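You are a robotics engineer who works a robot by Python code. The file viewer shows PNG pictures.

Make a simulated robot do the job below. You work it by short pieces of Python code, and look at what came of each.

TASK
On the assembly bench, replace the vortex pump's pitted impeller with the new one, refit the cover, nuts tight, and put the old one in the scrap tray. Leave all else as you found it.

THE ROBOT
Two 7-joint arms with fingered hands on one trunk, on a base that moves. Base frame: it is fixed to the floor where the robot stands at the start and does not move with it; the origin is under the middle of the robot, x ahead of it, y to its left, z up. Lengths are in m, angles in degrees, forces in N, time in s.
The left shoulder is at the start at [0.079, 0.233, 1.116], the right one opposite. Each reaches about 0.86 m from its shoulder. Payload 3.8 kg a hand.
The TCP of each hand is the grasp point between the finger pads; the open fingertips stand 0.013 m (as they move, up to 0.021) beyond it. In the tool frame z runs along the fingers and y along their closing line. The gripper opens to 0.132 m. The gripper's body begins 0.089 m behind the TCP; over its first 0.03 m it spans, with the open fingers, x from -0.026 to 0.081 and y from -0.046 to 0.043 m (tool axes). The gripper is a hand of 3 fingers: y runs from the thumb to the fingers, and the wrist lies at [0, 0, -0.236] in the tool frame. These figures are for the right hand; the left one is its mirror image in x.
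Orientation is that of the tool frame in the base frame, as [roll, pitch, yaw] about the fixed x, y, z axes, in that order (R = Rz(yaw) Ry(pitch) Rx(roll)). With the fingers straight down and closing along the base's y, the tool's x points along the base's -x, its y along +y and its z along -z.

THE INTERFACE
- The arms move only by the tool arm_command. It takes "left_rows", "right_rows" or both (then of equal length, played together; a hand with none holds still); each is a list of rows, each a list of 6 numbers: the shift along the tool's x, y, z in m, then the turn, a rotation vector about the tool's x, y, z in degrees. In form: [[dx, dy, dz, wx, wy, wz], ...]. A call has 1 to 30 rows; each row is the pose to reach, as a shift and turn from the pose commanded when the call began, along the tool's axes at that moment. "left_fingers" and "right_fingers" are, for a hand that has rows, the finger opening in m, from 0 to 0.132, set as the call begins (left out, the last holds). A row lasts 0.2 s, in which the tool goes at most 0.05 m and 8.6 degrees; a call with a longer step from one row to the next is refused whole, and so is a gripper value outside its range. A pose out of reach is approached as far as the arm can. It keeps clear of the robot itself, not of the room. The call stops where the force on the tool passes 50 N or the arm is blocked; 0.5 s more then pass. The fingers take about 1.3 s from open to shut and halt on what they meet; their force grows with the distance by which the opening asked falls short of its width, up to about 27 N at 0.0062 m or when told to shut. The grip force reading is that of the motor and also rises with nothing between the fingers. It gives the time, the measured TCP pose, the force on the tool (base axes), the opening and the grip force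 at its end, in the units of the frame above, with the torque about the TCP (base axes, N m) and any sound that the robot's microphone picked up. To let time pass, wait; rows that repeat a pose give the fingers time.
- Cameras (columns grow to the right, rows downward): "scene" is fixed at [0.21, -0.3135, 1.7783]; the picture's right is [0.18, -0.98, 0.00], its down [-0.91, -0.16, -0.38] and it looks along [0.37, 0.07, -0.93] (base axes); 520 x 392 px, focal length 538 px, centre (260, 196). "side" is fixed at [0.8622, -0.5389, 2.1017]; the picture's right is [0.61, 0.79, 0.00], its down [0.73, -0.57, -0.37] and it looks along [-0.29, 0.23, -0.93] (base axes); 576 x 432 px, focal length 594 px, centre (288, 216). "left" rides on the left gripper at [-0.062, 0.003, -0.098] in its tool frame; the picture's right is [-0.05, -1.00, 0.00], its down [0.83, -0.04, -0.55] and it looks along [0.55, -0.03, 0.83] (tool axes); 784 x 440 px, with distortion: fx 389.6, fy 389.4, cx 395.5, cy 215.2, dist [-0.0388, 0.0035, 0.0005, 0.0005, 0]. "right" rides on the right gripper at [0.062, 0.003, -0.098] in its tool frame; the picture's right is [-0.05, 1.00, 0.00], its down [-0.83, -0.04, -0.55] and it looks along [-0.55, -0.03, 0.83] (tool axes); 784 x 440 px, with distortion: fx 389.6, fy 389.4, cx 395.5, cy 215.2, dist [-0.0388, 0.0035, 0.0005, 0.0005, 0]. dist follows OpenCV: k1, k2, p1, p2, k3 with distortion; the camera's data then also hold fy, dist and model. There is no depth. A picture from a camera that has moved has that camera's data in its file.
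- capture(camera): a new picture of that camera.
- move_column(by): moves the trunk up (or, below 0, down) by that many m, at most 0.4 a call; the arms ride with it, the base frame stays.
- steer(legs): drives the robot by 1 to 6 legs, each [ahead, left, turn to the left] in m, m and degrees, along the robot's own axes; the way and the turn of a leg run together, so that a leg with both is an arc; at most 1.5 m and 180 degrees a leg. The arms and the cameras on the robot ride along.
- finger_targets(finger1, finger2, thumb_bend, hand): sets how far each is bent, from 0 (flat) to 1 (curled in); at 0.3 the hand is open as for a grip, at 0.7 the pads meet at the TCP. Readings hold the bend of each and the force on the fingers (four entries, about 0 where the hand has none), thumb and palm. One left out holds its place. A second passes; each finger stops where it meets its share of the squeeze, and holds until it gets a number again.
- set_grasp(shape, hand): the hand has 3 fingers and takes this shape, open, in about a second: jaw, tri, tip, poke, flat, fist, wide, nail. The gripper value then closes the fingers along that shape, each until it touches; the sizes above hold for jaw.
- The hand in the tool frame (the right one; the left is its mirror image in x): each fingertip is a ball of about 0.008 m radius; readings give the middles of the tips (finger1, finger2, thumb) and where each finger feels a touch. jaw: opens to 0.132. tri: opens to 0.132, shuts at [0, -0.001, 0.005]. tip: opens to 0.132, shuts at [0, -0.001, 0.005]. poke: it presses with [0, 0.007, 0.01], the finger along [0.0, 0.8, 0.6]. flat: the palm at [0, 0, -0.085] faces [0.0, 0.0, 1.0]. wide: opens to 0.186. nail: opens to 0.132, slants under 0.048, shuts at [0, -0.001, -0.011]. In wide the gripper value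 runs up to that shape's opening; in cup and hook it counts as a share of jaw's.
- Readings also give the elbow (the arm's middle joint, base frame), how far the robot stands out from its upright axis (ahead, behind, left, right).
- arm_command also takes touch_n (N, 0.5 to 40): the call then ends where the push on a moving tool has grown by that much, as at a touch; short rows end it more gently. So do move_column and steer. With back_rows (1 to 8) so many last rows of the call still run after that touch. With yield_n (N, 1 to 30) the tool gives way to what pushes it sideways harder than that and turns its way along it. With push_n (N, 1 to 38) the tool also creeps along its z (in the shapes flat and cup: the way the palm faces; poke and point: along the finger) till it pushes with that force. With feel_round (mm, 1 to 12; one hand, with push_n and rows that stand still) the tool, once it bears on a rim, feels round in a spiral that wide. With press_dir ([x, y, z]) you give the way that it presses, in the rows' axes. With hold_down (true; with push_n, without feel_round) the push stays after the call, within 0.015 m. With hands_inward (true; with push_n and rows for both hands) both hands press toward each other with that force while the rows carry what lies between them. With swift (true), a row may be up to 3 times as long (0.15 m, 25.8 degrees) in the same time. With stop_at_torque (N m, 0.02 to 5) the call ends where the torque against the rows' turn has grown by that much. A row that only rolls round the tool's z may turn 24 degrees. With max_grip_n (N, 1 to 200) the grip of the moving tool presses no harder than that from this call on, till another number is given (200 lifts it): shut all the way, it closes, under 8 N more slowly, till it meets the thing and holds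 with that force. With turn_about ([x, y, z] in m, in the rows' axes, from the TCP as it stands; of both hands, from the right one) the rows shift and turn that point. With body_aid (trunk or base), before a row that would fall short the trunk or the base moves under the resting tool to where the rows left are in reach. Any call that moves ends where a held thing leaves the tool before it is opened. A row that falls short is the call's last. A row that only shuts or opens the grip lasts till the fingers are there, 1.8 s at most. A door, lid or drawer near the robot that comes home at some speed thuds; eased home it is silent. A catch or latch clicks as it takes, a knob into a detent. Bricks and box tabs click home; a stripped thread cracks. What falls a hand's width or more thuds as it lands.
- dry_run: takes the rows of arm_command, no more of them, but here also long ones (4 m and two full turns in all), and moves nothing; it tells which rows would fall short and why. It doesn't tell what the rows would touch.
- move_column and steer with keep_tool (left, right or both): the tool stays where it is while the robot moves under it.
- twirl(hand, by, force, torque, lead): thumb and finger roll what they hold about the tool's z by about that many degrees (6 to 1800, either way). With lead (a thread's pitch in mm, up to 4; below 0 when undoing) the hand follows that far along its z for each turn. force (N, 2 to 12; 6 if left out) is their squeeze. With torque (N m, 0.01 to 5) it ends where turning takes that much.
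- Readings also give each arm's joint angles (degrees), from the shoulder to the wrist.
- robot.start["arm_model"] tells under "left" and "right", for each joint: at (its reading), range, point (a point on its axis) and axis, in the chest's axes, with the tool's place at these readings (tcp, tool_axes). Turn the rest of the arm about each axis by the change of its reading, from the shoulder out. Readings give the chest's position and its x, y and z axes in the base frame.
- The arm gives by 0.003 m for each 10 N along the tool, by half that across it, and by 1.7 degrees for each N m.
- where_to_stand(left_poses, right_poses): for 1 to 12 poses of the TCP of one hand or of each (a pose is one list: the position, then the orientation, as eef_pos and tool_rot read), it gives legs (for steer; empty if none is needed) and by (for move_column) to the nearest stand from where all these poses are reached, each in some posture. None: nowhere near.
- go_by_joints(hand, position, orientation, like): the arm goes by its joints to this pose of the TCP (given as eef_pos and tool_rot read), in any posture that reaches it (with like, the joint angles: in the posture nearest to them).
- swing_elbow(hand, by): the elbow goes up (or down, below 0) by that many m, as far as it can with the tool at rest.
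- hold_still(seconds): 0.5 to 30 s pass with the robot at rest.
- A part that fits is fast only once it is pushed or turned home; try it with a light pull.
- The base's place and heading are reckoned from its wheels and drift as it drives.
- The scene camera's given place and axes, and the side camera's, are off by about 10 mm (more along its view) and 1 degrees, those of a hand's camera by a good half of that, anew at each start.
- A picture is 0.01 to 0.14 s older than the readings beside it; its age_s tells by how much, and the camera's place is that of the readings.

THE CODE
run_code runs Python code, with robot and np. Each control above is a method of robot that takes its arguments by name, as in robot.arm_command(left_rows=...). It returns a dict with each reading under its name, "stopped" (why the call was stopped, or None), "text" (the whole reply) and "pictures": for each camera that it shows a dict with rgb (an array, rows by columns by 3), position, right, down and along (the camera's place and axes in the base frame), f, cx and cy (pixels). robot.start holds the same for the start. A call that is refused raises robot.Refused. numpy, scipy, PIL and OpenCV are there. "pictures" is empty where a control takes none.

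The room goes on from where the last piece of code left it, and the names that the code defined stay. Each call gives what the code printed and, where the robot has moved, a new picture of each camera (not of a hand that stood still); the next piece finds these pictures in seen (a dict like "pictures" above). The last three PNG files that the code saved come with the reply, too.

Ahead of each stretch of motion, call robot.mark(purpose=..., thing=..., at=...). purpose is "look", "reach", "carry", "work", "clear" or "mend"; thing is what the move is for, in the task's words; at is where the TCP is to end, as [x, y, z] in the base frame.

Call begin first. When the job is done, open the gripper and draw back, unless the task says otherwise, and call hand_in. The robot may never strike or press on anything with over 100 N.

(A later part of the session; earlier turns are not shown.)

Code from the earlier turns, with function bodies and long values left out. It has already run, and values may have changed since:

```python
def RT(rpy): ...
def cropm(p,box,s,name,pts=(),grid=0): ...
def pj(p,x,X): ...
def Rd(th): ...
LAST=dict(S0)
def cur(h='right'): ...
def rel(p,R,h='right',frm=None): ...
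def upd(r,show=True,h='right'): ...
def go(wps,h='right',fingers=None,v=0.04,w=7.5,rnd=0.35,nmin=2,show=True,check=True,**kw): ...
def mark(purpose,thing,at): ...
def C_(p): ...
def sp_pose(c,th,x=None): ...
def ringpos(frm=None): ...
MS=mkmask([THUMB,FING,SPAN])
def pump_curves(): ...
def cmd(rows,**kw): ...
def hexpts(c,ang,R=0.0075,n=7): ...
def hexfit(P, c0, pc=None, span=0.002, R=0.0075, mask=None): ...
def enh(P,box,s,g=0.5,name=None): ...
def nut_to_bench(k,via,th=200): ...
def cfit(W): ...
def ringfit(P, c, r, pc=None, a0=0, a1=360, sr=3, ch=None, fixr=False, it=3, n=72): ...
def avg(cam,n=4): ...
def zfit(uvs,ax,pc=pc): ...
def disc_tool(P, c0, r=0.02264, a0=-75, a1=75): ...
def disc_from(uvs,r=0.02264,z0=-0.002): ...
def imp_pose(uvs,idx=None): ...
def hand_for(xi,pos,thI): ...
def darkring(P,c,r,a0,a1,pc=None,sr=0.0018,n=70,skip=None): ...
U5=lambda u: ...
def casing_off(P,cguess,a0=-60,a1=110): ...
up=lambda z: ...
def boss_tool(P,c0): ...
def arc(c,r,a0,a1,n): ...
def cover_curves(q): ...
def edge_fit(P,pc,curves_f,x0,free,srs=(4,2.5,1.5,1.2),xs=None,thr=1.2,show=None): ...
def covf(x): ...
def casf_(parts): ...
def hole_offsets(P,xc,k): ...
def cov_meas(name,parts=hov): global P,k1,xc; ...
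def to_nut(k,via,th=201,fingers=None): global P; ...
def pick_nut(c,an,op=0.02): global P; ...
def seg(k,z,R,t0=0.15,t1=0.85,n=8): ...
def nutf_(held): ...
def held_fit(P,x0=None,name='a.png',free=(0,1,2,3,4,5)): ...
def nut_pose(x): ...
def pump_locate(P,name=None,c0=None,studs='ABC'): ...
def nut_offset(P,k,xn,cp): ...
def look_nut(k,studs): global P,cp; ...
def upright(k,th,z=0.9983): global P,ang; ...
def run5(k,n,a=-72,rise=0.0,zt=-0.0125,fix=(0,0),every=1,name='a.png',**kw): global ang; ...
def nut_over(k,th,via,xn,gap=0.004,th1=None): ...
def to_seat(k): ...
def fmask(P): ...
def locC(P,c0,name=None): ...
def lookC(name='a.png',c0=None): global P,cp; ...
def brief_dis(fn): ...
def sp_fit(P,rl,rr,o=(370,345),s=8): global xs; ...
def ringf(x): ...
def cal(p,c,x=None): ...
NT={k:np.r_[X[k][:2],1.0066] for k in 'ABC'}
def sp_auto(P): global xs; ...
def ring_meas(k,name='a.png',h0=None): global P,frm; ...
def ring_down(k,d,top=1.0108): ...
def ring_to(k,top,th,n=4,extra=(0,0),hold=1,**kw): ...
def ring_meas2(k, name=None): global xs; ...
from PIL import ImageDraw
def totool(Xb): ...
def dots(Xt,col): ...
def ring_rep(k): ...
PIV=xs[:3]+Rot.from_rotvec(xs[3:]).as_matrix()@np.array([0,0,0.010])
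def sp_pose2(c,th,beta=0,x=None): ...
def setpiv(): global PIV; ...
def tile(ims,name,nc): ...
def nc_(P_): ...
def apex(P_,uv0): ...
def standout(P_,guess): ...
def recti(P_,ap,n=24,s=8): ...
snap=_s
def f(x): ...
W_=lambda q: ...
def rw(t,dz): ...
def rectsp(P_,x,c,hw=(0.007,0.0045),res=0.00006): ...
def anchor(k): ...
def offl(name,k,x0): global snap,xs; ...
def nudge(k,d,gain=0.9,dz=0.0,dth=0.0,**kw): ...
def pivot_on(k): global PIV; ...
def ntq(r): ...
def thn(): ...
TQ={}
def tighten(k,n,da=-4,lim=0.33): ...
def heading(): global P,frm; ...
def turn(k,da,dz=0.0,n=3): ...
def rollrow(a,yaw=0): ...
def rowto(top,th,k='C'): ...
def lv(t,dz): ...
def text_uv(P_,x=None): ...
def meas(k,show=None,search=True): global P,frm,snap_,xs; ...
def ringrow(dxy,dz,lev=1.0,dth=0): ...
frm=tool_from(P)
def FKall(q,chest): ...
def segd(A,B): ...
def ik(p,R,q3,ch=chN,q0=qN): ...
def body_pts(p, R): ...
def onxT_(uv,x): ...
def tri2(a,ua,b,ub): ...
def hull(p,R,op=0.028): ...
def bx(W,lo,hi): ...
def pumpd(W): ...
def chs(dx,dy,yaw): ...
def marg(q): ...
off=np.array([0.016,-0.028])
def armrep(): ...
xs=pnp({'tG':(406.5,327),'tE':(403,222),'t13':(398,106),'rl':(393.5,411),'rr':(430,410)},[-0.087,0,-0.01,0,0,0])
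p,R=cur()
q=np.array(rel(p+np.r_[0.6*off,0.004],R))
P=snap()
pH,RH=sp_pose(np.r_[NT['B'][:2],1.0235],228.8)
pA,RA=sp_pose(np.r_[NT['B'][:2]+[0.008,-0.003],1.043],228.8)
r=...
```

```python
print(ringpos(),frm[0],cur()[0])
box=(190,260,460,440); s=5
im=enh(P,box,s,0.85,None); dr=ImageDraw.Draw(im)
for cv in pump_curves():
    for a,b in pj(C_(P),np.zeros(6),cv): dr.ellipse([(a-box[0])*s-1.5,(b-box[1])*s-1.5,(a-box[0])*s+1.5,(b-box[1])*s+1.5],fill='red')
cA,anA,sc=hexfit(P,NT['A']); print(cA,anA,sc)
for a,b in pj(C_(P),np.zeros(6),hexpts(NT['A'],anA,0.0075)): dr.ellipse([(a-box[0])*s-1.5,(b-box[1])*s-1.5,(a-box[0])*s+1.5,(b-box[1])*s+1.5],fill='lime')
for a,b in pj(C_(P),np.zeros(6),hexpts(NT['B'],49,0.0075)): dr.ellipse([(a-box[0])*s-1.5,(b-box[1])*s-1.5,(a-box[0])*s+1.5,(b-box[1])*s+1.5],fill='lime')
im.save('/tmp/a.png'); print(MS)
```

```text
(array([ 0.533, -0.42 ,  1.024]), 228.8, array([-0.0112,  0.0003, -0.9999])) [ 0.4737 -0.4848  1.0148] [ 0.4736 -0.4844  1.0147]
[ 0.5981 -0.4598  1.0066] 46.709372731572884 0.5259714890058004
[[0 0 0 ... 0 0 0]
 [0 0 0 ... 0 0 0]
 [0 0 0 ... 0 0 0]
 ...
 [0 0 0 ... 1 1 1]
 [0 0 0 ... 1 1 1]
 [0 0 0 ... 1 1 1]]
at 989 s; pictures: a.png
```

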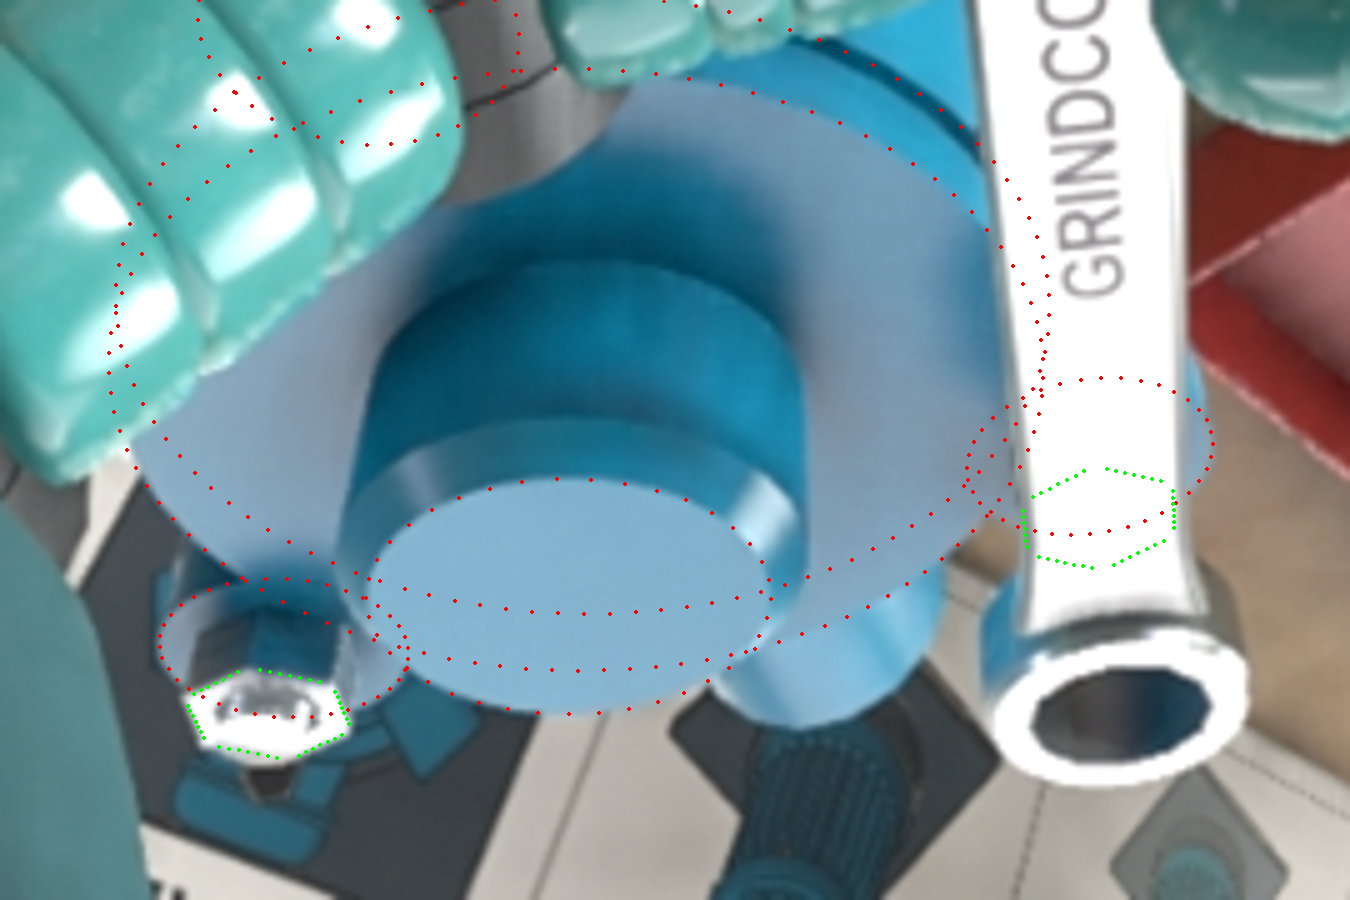

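```python
mark('work','nut B (cover nut)',pH-[0,0,0.013])
r=ring_to('B',1.0182,228.8,n=3,hold=1)
print(r['right_finger forces'],r.get('right_touch'))
d=meas('B','/tmp/a.png')
```

```text
990.2 None [0.473, -0.4855, 1.0085] -132.1 F [0.1, -0.3, -0.8] Tz 0.02 w 0.0054 19.8 [[10.7, -10.0], [9.9, -9.7], [-14.4, -11.7]] [8.0, 8.9, 25.1]
[8.0, 8.9, 0.0, 0.0, 25.1, 0.0] [[0.0142, 0.0053, -0.0045], [-0.0121, 0.005, -0.0031], [0.0001, -0.0075, -0.0041]]
[] 1  0.1 -0.1 -0.1  0.6 -0.2 -0.5  0.1  0.1] h [0.8 0.1 0.3] {'rim': (25, 0.06), 'groove': (6, 0.19), 'boss': (47, 0.18), 'lugA': (8, 0.13)}
ring top [ 0.5322 -0.4215  1.0184] heading 228.7 tilt [ 0.  -0.4]
  bottom(10mm) off along/side/z [-0.36  0.69  1.75] xs [-87.6  -0.4  -8.9] [ 4.8  0.8 -0.6]
at 990 s; pictures: scene, right, side, a.png
```

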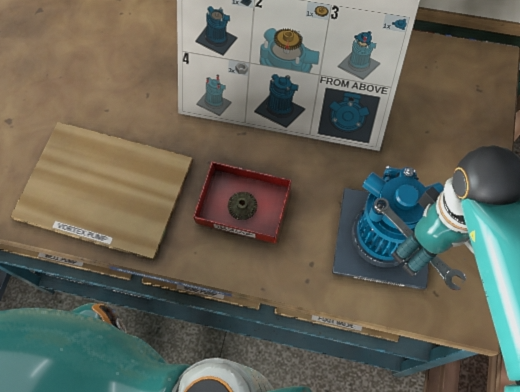

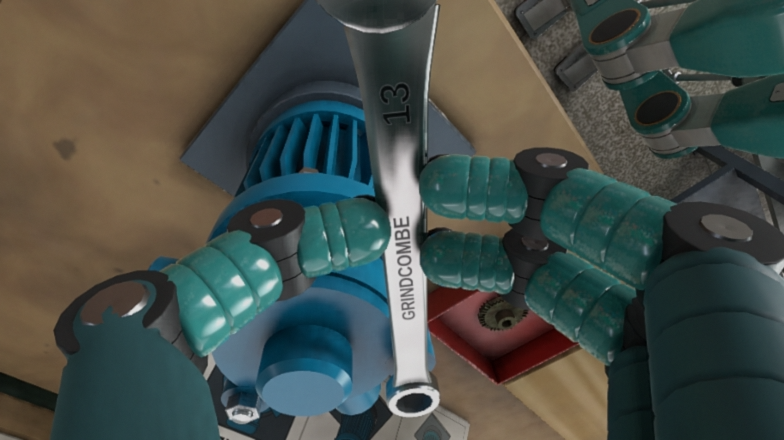

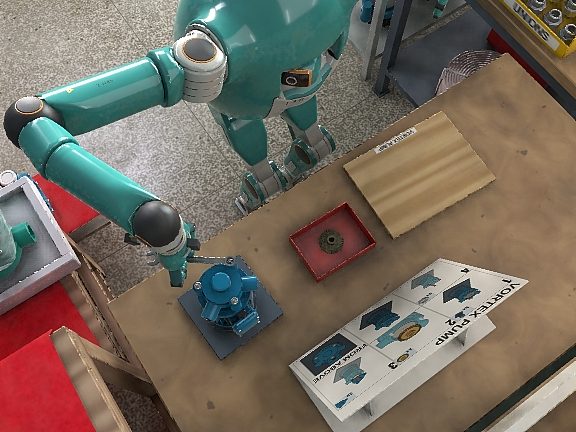

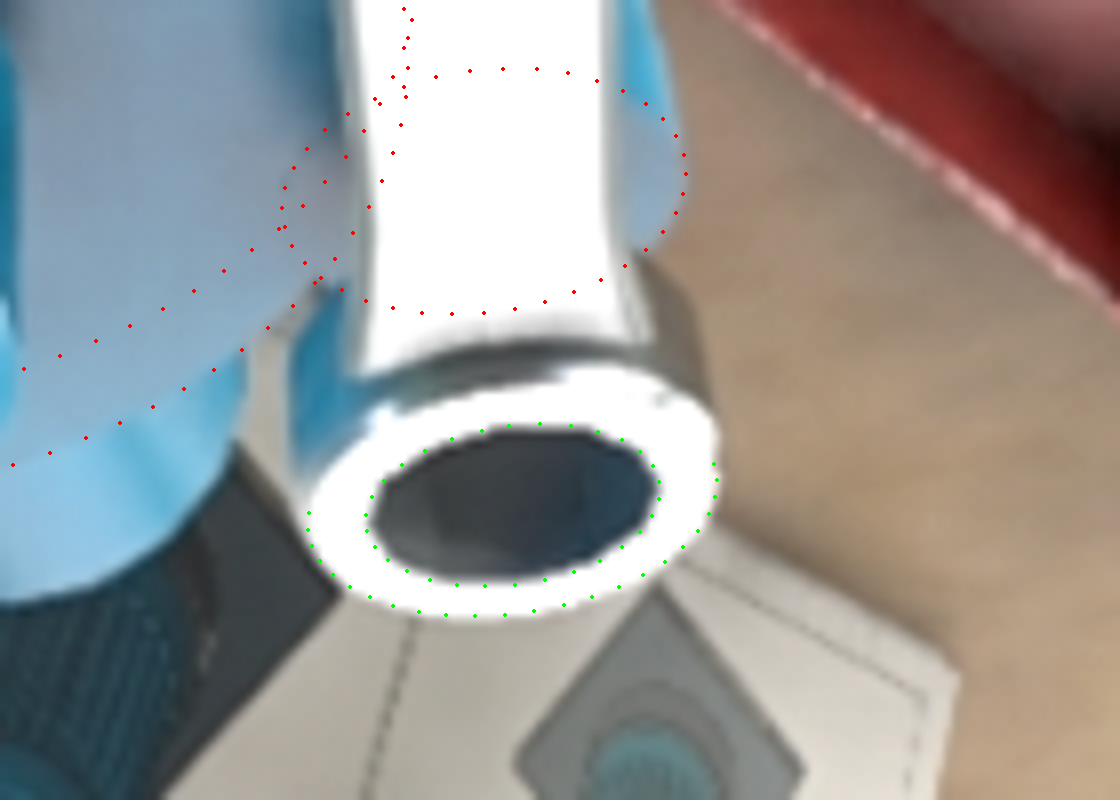

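```python
rows=[ringrow(d[:2]*0.9,-0.0005,0.5),ringrow(d[:2]*0.9,-0.0012,0.5),ringrow(d[:2]*0.9,-0.0022,0.5),ringrow(d[:2]*0.9,-0.003,0.5),ringrow(d[:2]*0.9,-0.003,0.5)]
r=cmd(rows); print(r['right_finger forces'],r.get('right_touch'),r['right_ft_torque'])
d=meas('B','/tmp/a.png')
```

```text
991.3 None [0.4726, -0.4853, 1.0054] -132.0 F [0.8, 0.8, -0.6] Tz 0.0 w 0.0054 19.5 [[10.7, -10.0], [9.9, -9.7], [-14.4, -11.7]] [8.1, 8.8, 25.1]
[8.1, 8.8, 0.0, 0.1, 25.1, 0.1] [[0.0139, 0.0052, -0.0039], [-0.012, 0.0055, -0.0029], [0.0018, -0.0083, -0.0052]] [0.0, -0.01, 0.0]
[]    0.  -0.1  0.2  0.4 -0.2 -0.3  0.1  0.1] h [0.4 0.3 0.4] {'rim': (23, 0.16), 'groove': (6, 0.22), 'boss': (48, 0.14), 'lugA': (3, 0.02)}
ring top [ 0.5322 -0.4213  1.016 ] heading 228.7 tilt [-0.3 -0.1]
  bottom(10mm) off along/side/z [-0.21  0.45 -0.61] xs [-87.6  -0.4  -8.9] [ 4.9  0.8 -0.6]
at 991 s; pictures: scene, side, a.png
```

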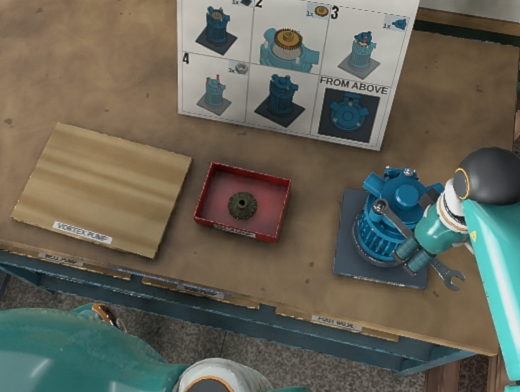

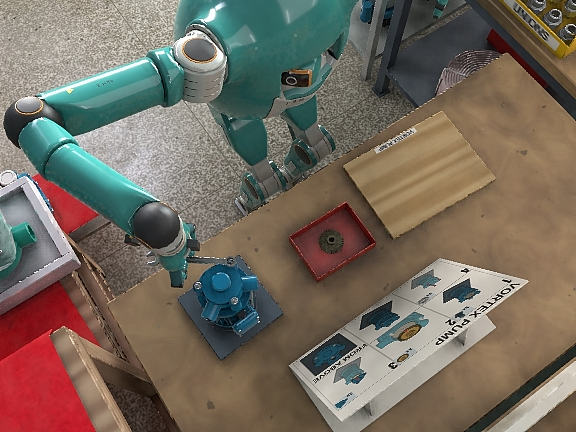

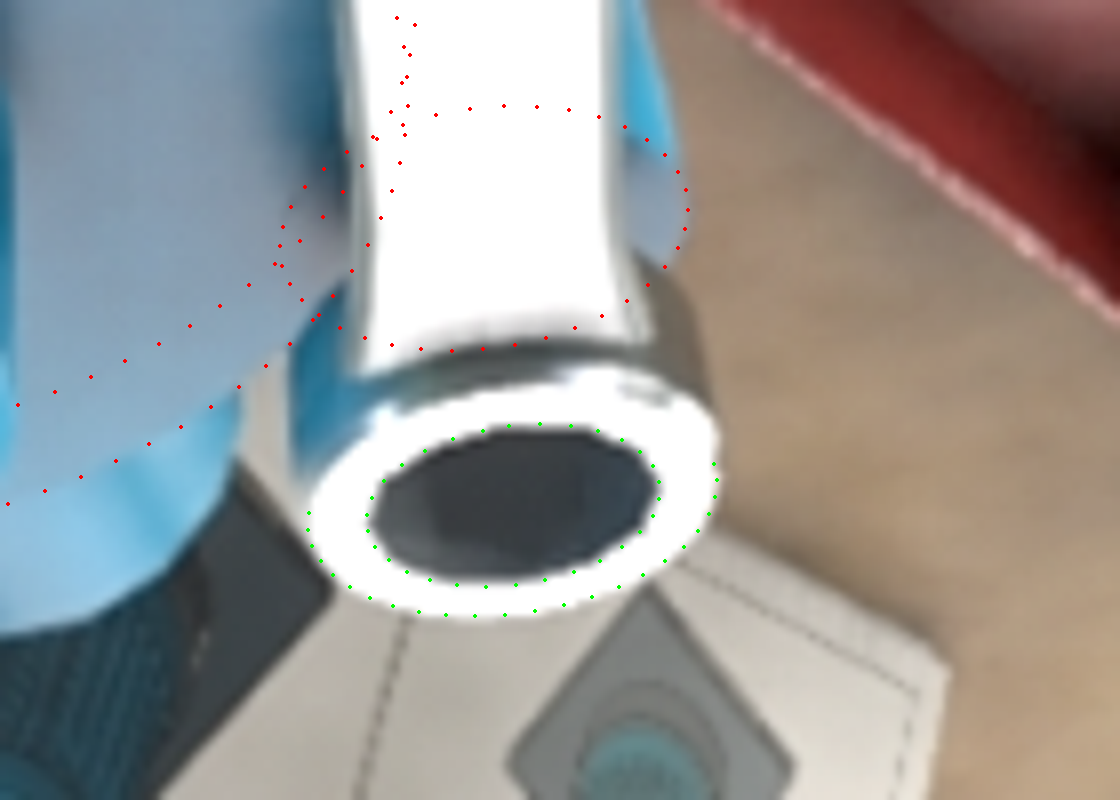

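```python
rows=[ringrow(d[:2]*0.9,-0.0006,0.3),ringrow(d[:2]*0.9,-0.0012,0.3),ringrow(d[:2]*0.9,-0.0018,0.3),ringrow(d[:2]*0.9,-0.0018,0.3)]
r=cmd(rows); print(r['right_finger forces'],r.get('right_touch'),r['right_ft_torque'])
d=meas('B','/tmp/a.png')
```

```text
992.2 None [0.4729, -0.4847, 1.0038] -132.0 F [-1.0, -1.0, 0.4] Tz -0.02 w 0.0051 20.4 [[10.0, -9.9], [10.1, -10.7], [-12.9, -12.0]] [7.7, 9.6, 27.6]
[7.7, 9.6, 0.0, 0.1, 27.6, 0.0] [[0.013, 0.0051, -0.0031], [-0.0112, 0.0052, -0.0041], [-0.0004, -0.0084, -0.0053]] [0.05, -0.08, -0.02]
[] 1  0.1 -0.  -0.2  0.4 -0.3 -0.3  0.2  0.1] h [0.5 0.4 0.3] {'rim': (24, 0.15), 'groove': (8, 0.13), 'boss': (47, 0.2), 'lugA': (2, 0.24)}
ring top [ 0.5319 -0.4207  1.0157] heading 228.5 tilt [-1. -2.]
  bottom(10mm) off along/side/z [ 0.24  0.2  -0.86] xs [-87.6  -0.5  -9.8] [ 6.8  0.2 -0.5]
at 992 s; pictures: scene, side, a.png
```

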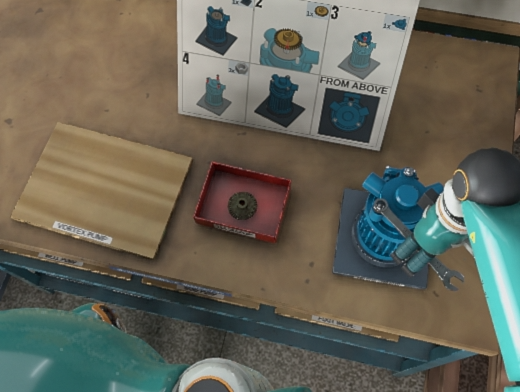

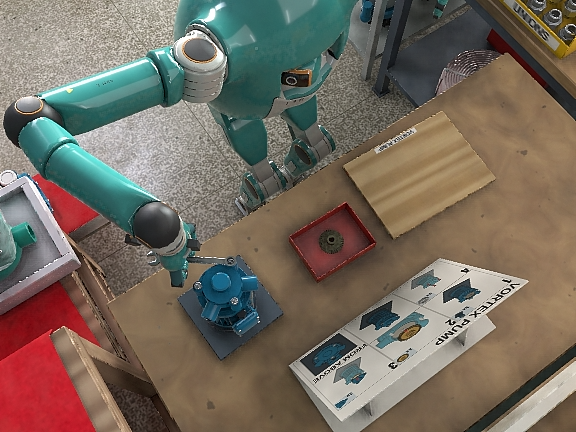

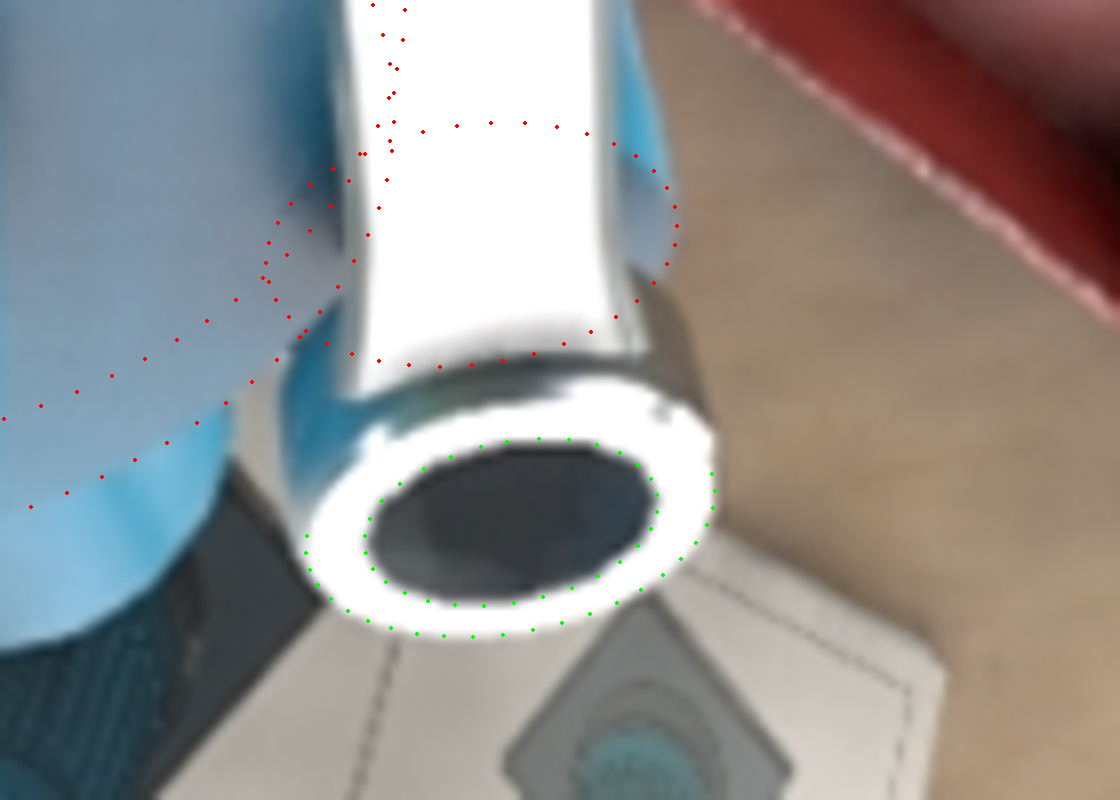

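```python
box=(200,300,460,440); s=5
im=enh(P,box,s,0.85,None); dr=ImageDraw.Draw(im)
def dots(uv,c,r=1.5):
    for a,b in uv: dr.ellipse([(a-box[0])*s-r,(b-box[1])*s-r,(a-box[0])*s+r,(b-box[1])*s+r],fill=c)
for cv in pump_curves(): dots(pj(C_(P),np.zeros(6),cv),'red')
cA,anA,sc=hexfit(P,NT['A']); print(cA,anA,sc)
dots(pj(C_(P),np.zeros(6),hexpts(NT['A'],46.7,0.0075)),'lime'); dots(pj(C_(P),np.zeros(6),hexpts(NT['B'],49,0.0075)),'lime')
im.save('/tmp/a.png')
Q=dict(P); Q['rgb']=avg('right',8)['rgb']; enh(Q,(370,345,450,425),14,0.8,'/tmp/b.png')
S=avg('scene',8); cropm(S,(360,188,410,228),22,'/tmp/c.png')
for i in range(3): meas('B',search=False)
```

```text
[ 0.5983 -0.4598  1.0066] 45.898884327609295 0.4903502990544202
[] 1  0.1 -0.  -0.1  0.4 -0.1 -0.4  0.1  0.1] h [0.6 0.4 0.3] {'rim': (24, 0.09), 'groove': (8, 0.08), 'boss': (47, 0.18), 'lugA': (2, 0.28)}
ring top [ 0.5319 -0.4207  1.0157] heading 228.5 tilt [-1.  -2.1]
  bottom(10mm) off along/side/z [ 0.22  0.21 -0.85] xs [-87.5  -0.5  -9.9] [ 6.9  0.2 -0.5]
[] 1  0.1 -0.  -0.2  0.4 -0.3 -0.3  0.2  0.1] h [0.6 0.4 0.3] {'rim': (24, 0.13), 'groove': (8, 0.13), 'boss': (46, 0.17), 'lugA': (2, 0.29)}
ring top [ 0.5319 -0.4206  1.0157] heading 228.5 tilt [-1. -2.]
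  bottom(10mm) off along/side/z [ 0.25  0.2  -0.86] xs [-87.6  -0.5  -9.8] [ 6.8  0.3 -0.5]
[] 1  0.  -0.  -0.   0.4 -0.4 -0.3  0.3  0.1] h [0.6 0.4 0.3] {'rim': (24, 0.11), 'groove': (8, 0.24), 'boss': (47, 0.18), 'lugA': (2, 0.27)}
ring top [ 0.5319 -0.4207  1.0158] heading 228.5 tilt [-1.  -2.1]
  bottom(10mm) off along/side/z [ 0.19  0.19 -0.82] xs [-87.6  -0.5  -9.8] [ 6.9  0.2 -0.5]
at 992 s; pictures: a.png, b.png, c.png
```

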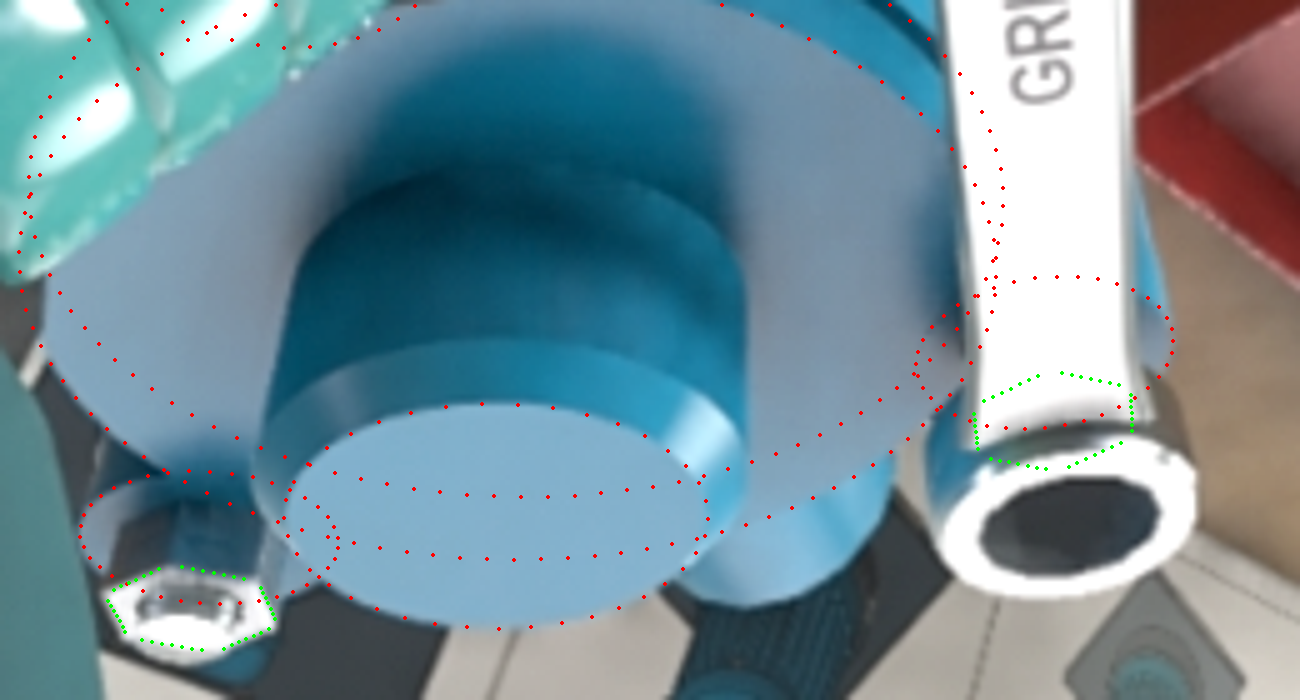

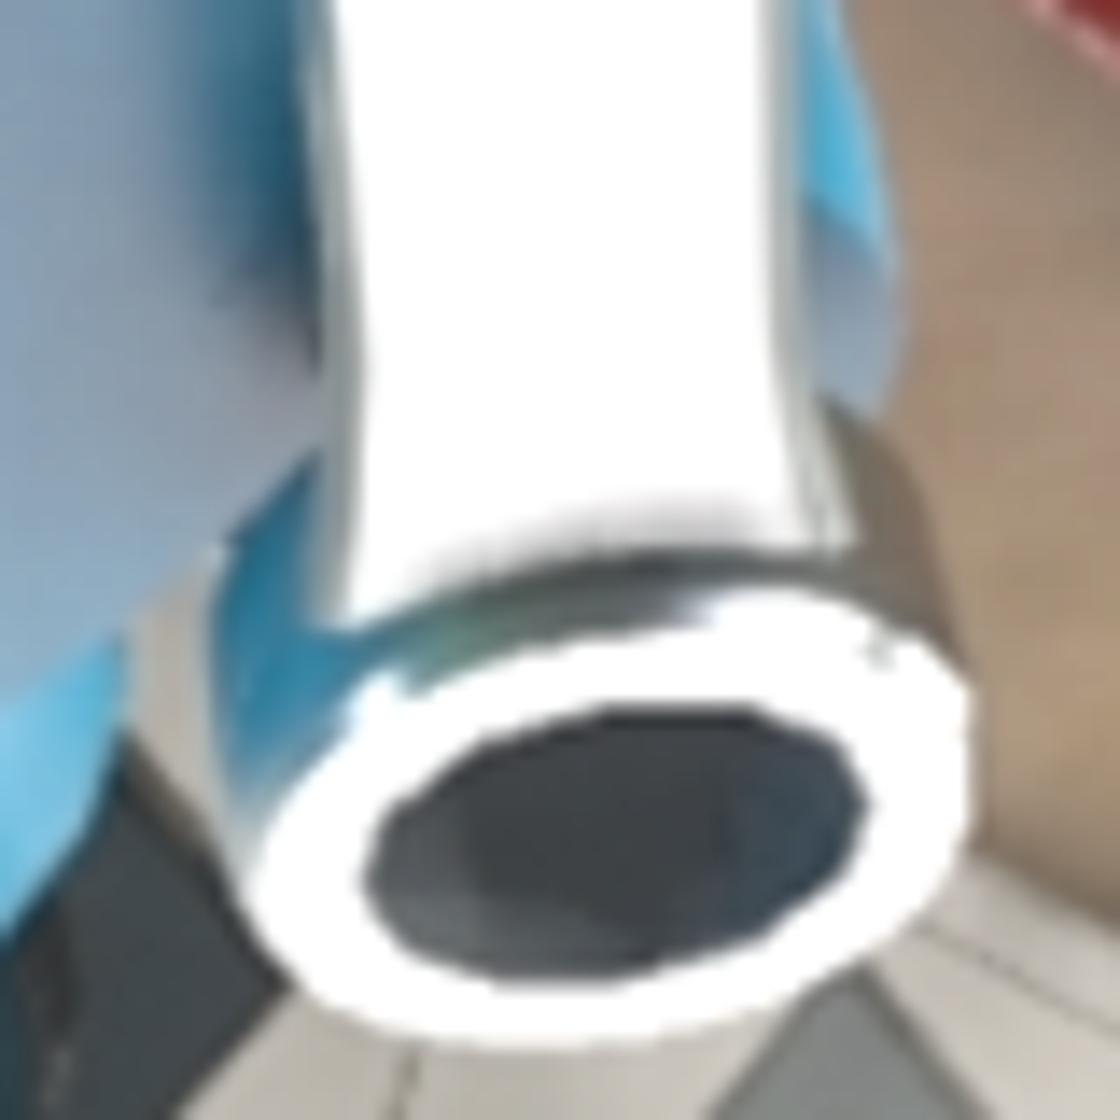

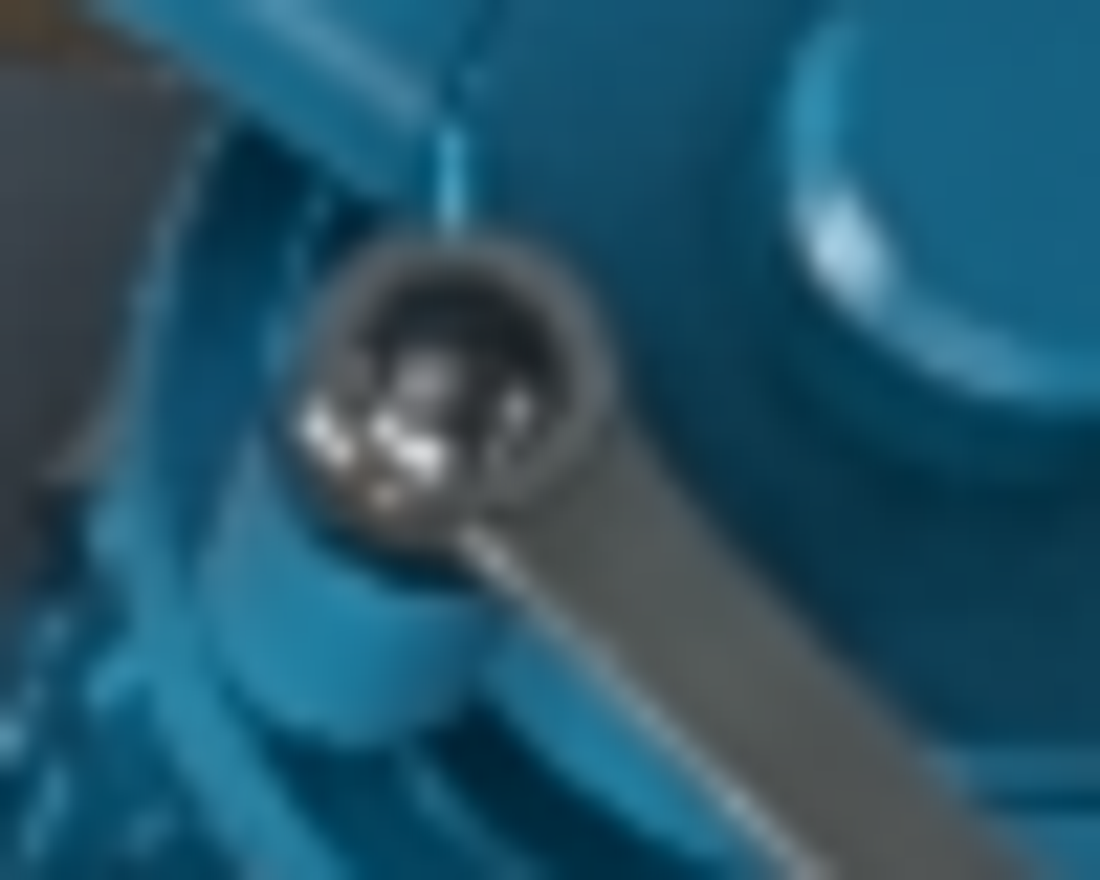

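```python
e=Rd(228.5)@np.array([-0.0009,0.0001,0])
rows=[ringrow(e[:2]*t,0,0.0) for t in (0.35,0.7,1,1)]
r=cmd(rows); print(r['right_finger forces'],r.get('right_touch'),r['right_ft_torque'])
d=meas('B','/tmp/a.png')
```

```text
993.1 None [0.4731, -0.4848, 1.0039] -132.0 F [-2.3, -1.4, 0.9] Tz 0.04 w 0.0051 19.5 [[10.0, -9.9], [10.1, -10.7], [-12.9, -12.0]] [7.2, 10.8, 28.8]
[7.2, 10.8, 0.1, 0.1, 28.8, 0.0] [[0.0133, 0.0051, -0.0019], [-0.011, 0.0052, -0.0036], [0.0017, -0.008, -0.0046]] [0.08, -0.09, 0.04]
[]    0.  -0.   0.1  0.4 -0.4 -0.3  0.2  0.1] h [ 0.6  0.5 -0.3] {'rim': (24, 0.03), 'groove': (8, 0.22), 'boss': (47, 0.16), 'lugA': (2, 0.04)}
ring top [ 0.5319 -0.4207  1.0159] heading 228.7 tilt [-0.8 -2.2]
  bottom(10mm) off along/side/z [ 0.1   0.24 -0.66] xs [-87.5  -0.3 -10.6] [ 7.  -0.3 -0.6]
at 993 s; pictures: scene, side, a.png
```

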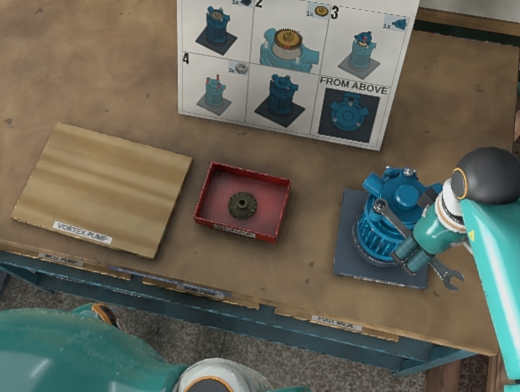

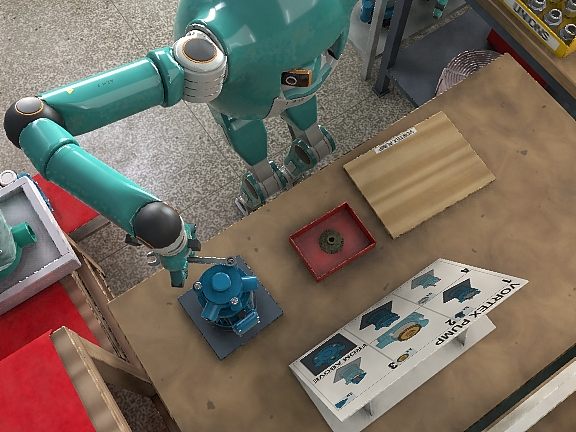

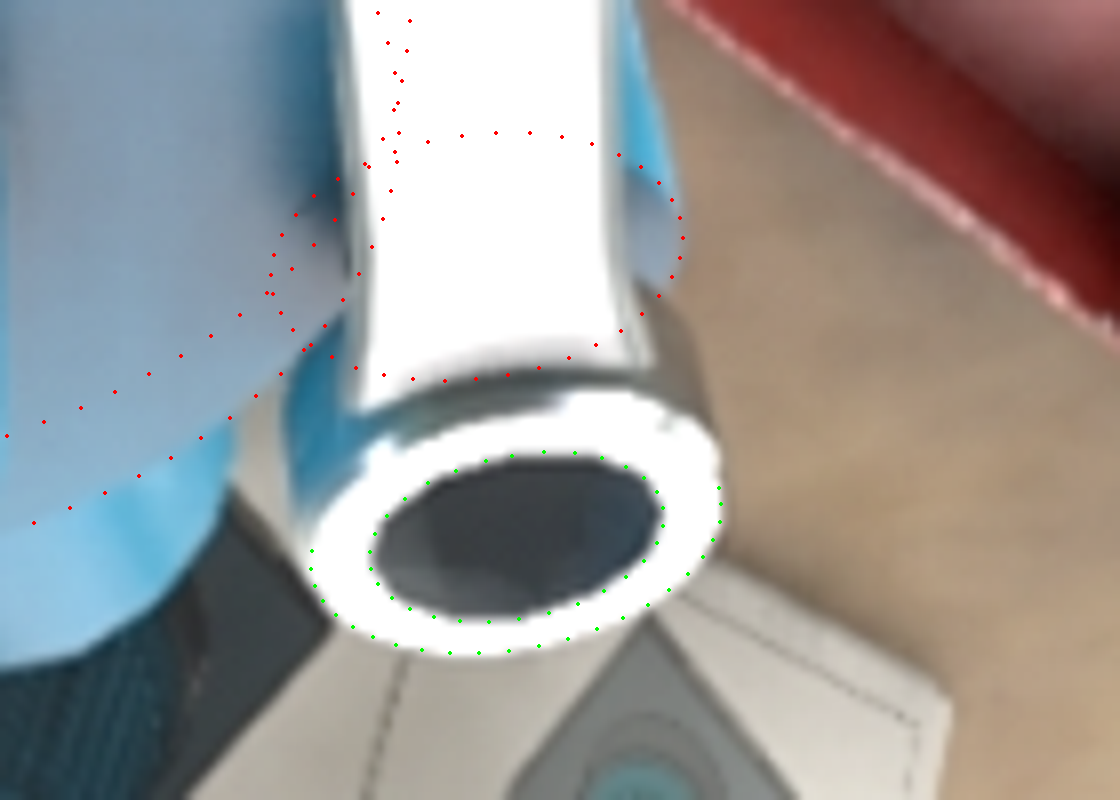

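```python
e=Rd(228.5)@np.array([0.0013,-0.0001,0])
rows=[ringrow(e[:2]*t,0,0.0) for t in (0.35,0.7,1,1,1)]
r=cmd(rows); print(r['right_finger forces'],r.get('right_touch'),r['right_ft_torque'])
def fr():
    f=np.array(LAST['right_wrist_force'])+[0,0,0.8]; t=np.array(LAST['right_ft_torque']); R=Rd(ringpos(frm)[1]); print('   F along/side/down',(R.T@f).round(1),'T',(R.T@t).round(2))
d=meas('B','/tmp/a.png'); fr()
```

```text
994.6 None [0.4719, -0.486, 1.0028] -131.9 F [0.1, -0.4, -0.1] Tz 0.01 w 0.005 19.3 [[10.0, -9.9], [10.1, -10.7], [-12.9, -12.0]] [7.9, 9.4, 28.0]
[7.9, 9.4, 0.1, 0.0, 28.0, 0.0] [[0.0144, 0.0047, -0.0032], [-0.0112, 0.0045, -0.0039], [0.0015, -0.0084, -0.0047]] [0.01, 0.0, 0.01]
[]    0.  -0.1  0.2  0.4 -0.2 -0.3  0.1  0.1] h [ 1.1  0.5 -0. ] {'rim': (25, 0.1), 'groove': (8, 0.06), 'boss': (47, 0.18), 'lugA': (2, 0.27)}
ring top [ 0.5315 -0.4211  1.0143] heading 228.5 tilt [-0.3 -2.2]
  bottom(10mm) off along/side/z [-0.53  0.24 -2.3 ] xs [-87.5  -0.6  -9.8] [ 6.9  0.3 -0.4]
   F along/side/down [ 0.2 -0.3 -0.7] T [-0.01 -0.01 -0.01]
at 995 s; pictures: scene, side, a.png
```

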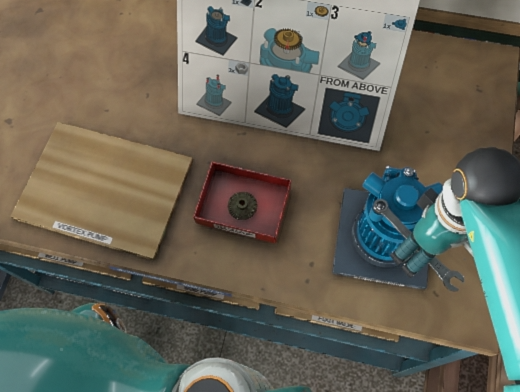

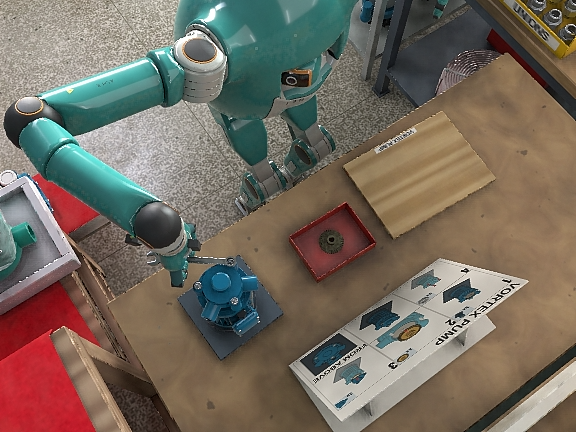

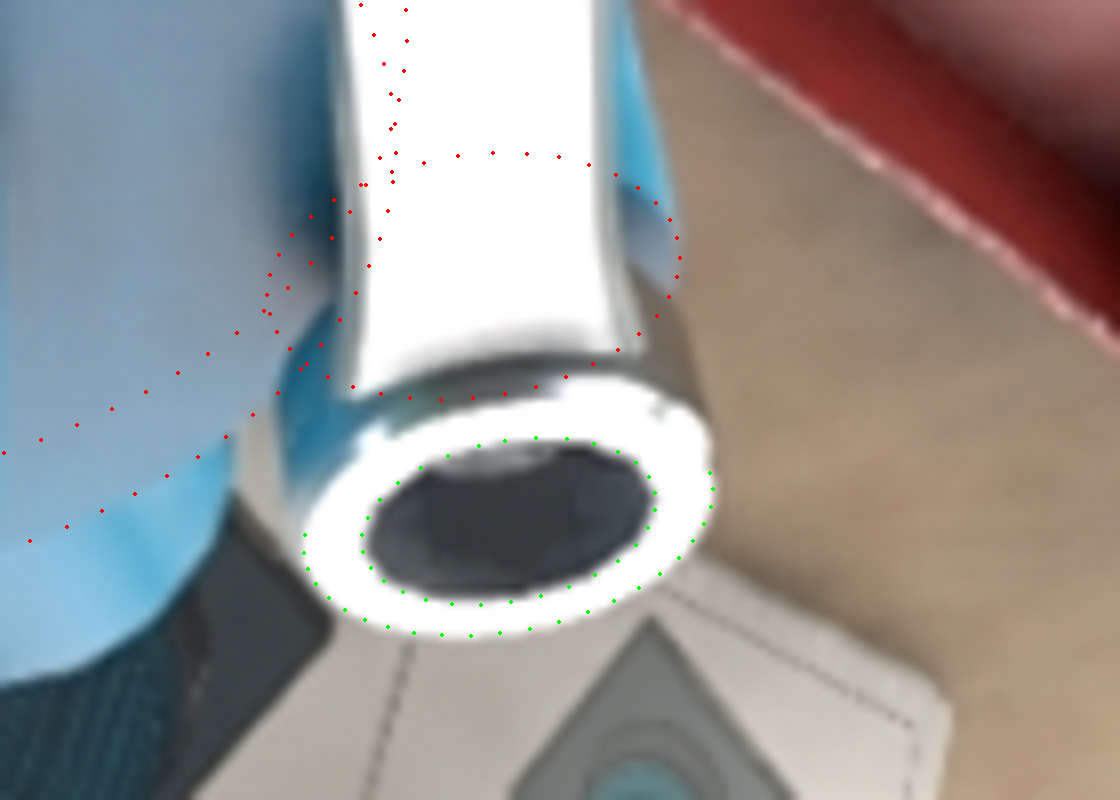

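```python
e=Rd(228.5)@np.array([-0.0002,0.0,0])
rows=[ringrow(e[:2]*t,-0.0018*t,0.6*t) for t in (0.35,0.7,1,1)]
r=cmd(rows); print(r['right_finger forces'],r.get('right_touch'))
d=meas('B','/tmp/a.png'); fr()
```

```text
995.5 None [0.4711, -0.4847, 1.0016] -132.1 F [-0.2, -0.8, -0.5] Tz -0.01 w 0.0051 20.3 [[10.0, -9.9], [10.1, -10.7], [-12.9, -12.0]] [8.4, 8.9, 28.5]
[8.4, 8.9, 0.0, 0.1, 28.5, 0.0] [[0.0142, 0.0055, -0.0034], [-0.0118, 0.0047, -0.0044], [0.0013, -0.008, -0.0056]]
[] 1  0.  -0.  -0.   0.4 -0.4 -0.3  0.3  0.1] h [0.1 1.  0.3] {'rim': (24, 0.03), 'groove': (10, 0.21), 'boss': (43, 0.15), 'lugA': (1, 0.1)}
ring top [ 0.5319 -0.421   1.0126] heading 228.3 tilt [-0.2 -0.4]
  bottom(10mm) off along/side/z [-0.17  0.17 -3.96] xs [-87.6  -0.8  -9.8] [ 6.6  0.3 -0.4]
   F along/side/down [ 0.7 -0.4 -0.3] T [ 0.   -0.03  0.01]
at 996 s; pictures: scene, side, a.png
```

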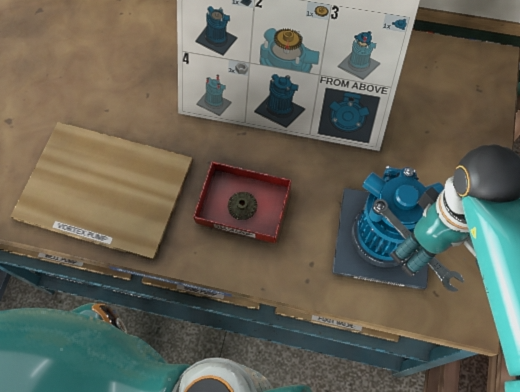

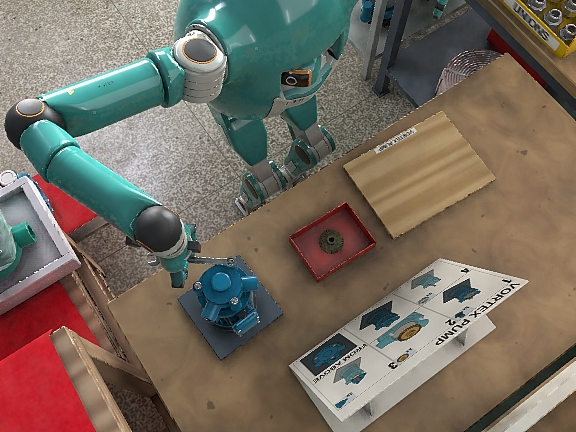

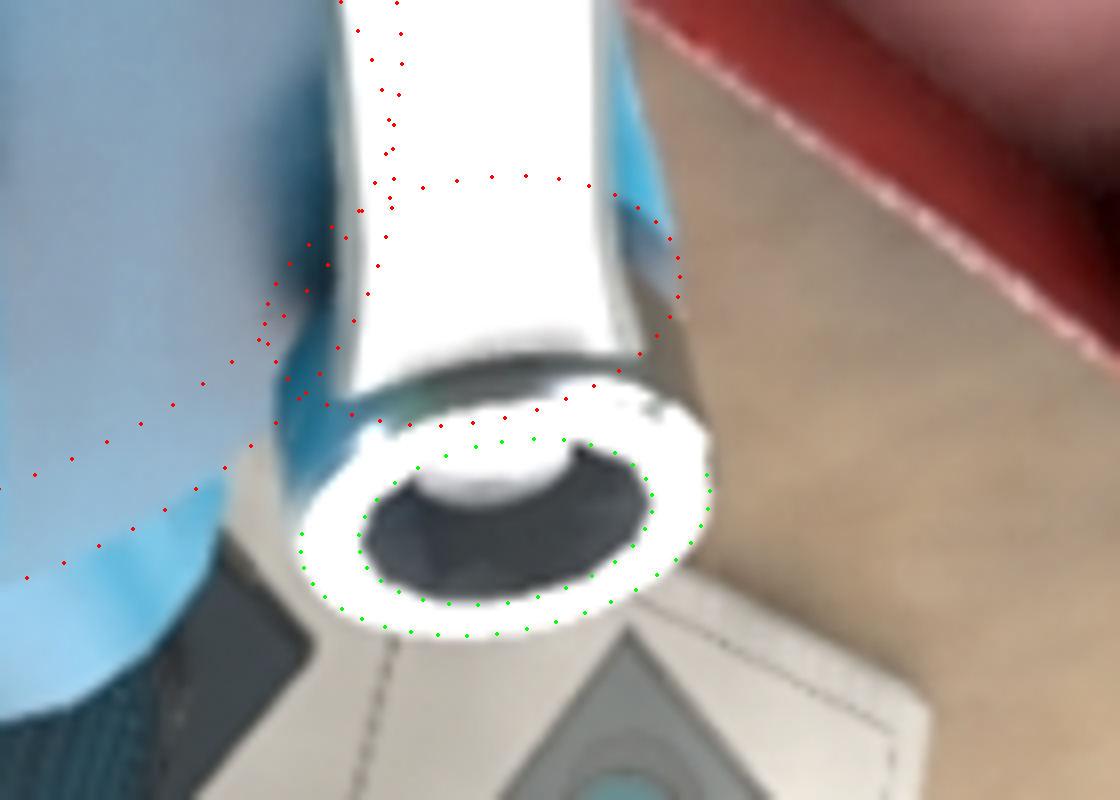

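```python
pivot_on('B'); print(PIV)
def axf():
    f=np.array(LAST['right_wrist_force'])+[0,0,0.7]; t=np.array(LAST['right_ft_torque']); R=Rd(thn()); return R.T@f,R.T@t,R
def turn2(da,dz=0.0,null=0.5,hold=2,step=4.0):
    p,R=cur(); f,t,Rh=axf(); sh=Rh[:,0]*np.clip(f[0]*null/4000,-0.0008,0.0008)*(abs(f[0])>0.9)+[0,0,dz]
    n=max(1,int(np.ceil(abs(da)/step))); rows=[]
    for s in list(np.linspace(0,1,n+1)[1:])+[1]*hold:
        Rn=RT([0,0,da*s])@R; rows.append(list(map(float,rel(p+R@PIV-Rn@PIV+sh*s,Rn))))
    r=upd(robot.arm_command(right_rows=rows),False); tq=ntq(r); f,t,_=axf(); TQ.setdefault('B',[]).append((thn(),tq))
    print('%.1f th %.1f torque %.2f F'%(r['time'],thn(),tq),f.round(1),'T',t.round(2),'z',r['right_eef_pos'][2],'w',r['right_grip_width'],r['right_grasp_force'],[r['right_finger forces'][j] for j in(0,1,4)],[None if a is None else round(a[2]*1000,1) for a in r.get('right_touch',[])],[l for l in r['text'].split('\n') if not l.startswith(('left_','right','time','trunk','robot','stands','chest'))]); return tq
t=turn2(-6,dz=-0.0012,step=2.5)
t=turn2(-10)
d=meas('B','/tmp/a.png')
```

```text
[-0.0877 -0.0016 -0.0012]
996.8 th 222.1 torque 0.04 F [ 0.8 -1.3 -0.2] T [ 0.02 -0.08  0.08] z 1.0001 w 0.005 20.2 [8.7, 8.7, 29.4] [-2.7, -4.0, -4.4] []
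997.8 th 212.1 torque 0.02 F [-2.5 -0.7  0.3] T [-0.03  0.01  0.04] z 1.002 w 0.005 20.7 [8.8, 8.7, 29.3] [-3.6, -4.7, -5.0] []
[]   -0.  -0.   0.2  0.4 -0.2 -0.3  0.1  0.1] h [0.4 0.2 0.2] {'rim': (40, 0.16), 'groove': (19, 0.3), 'boss': (22, 0.11)}
ring top [ 0.5318 -0.4212  1.0117] heading 212.4 tilt [-0.1  0. ]
  bottom(10mm) off along/side/z [-0.4   0.18 -4.91] xs [-87.6  -1.1  -9.8] [ 6.3  0.2 -0.2]
at 998 s; pictures: scene, right, side, a.png
```

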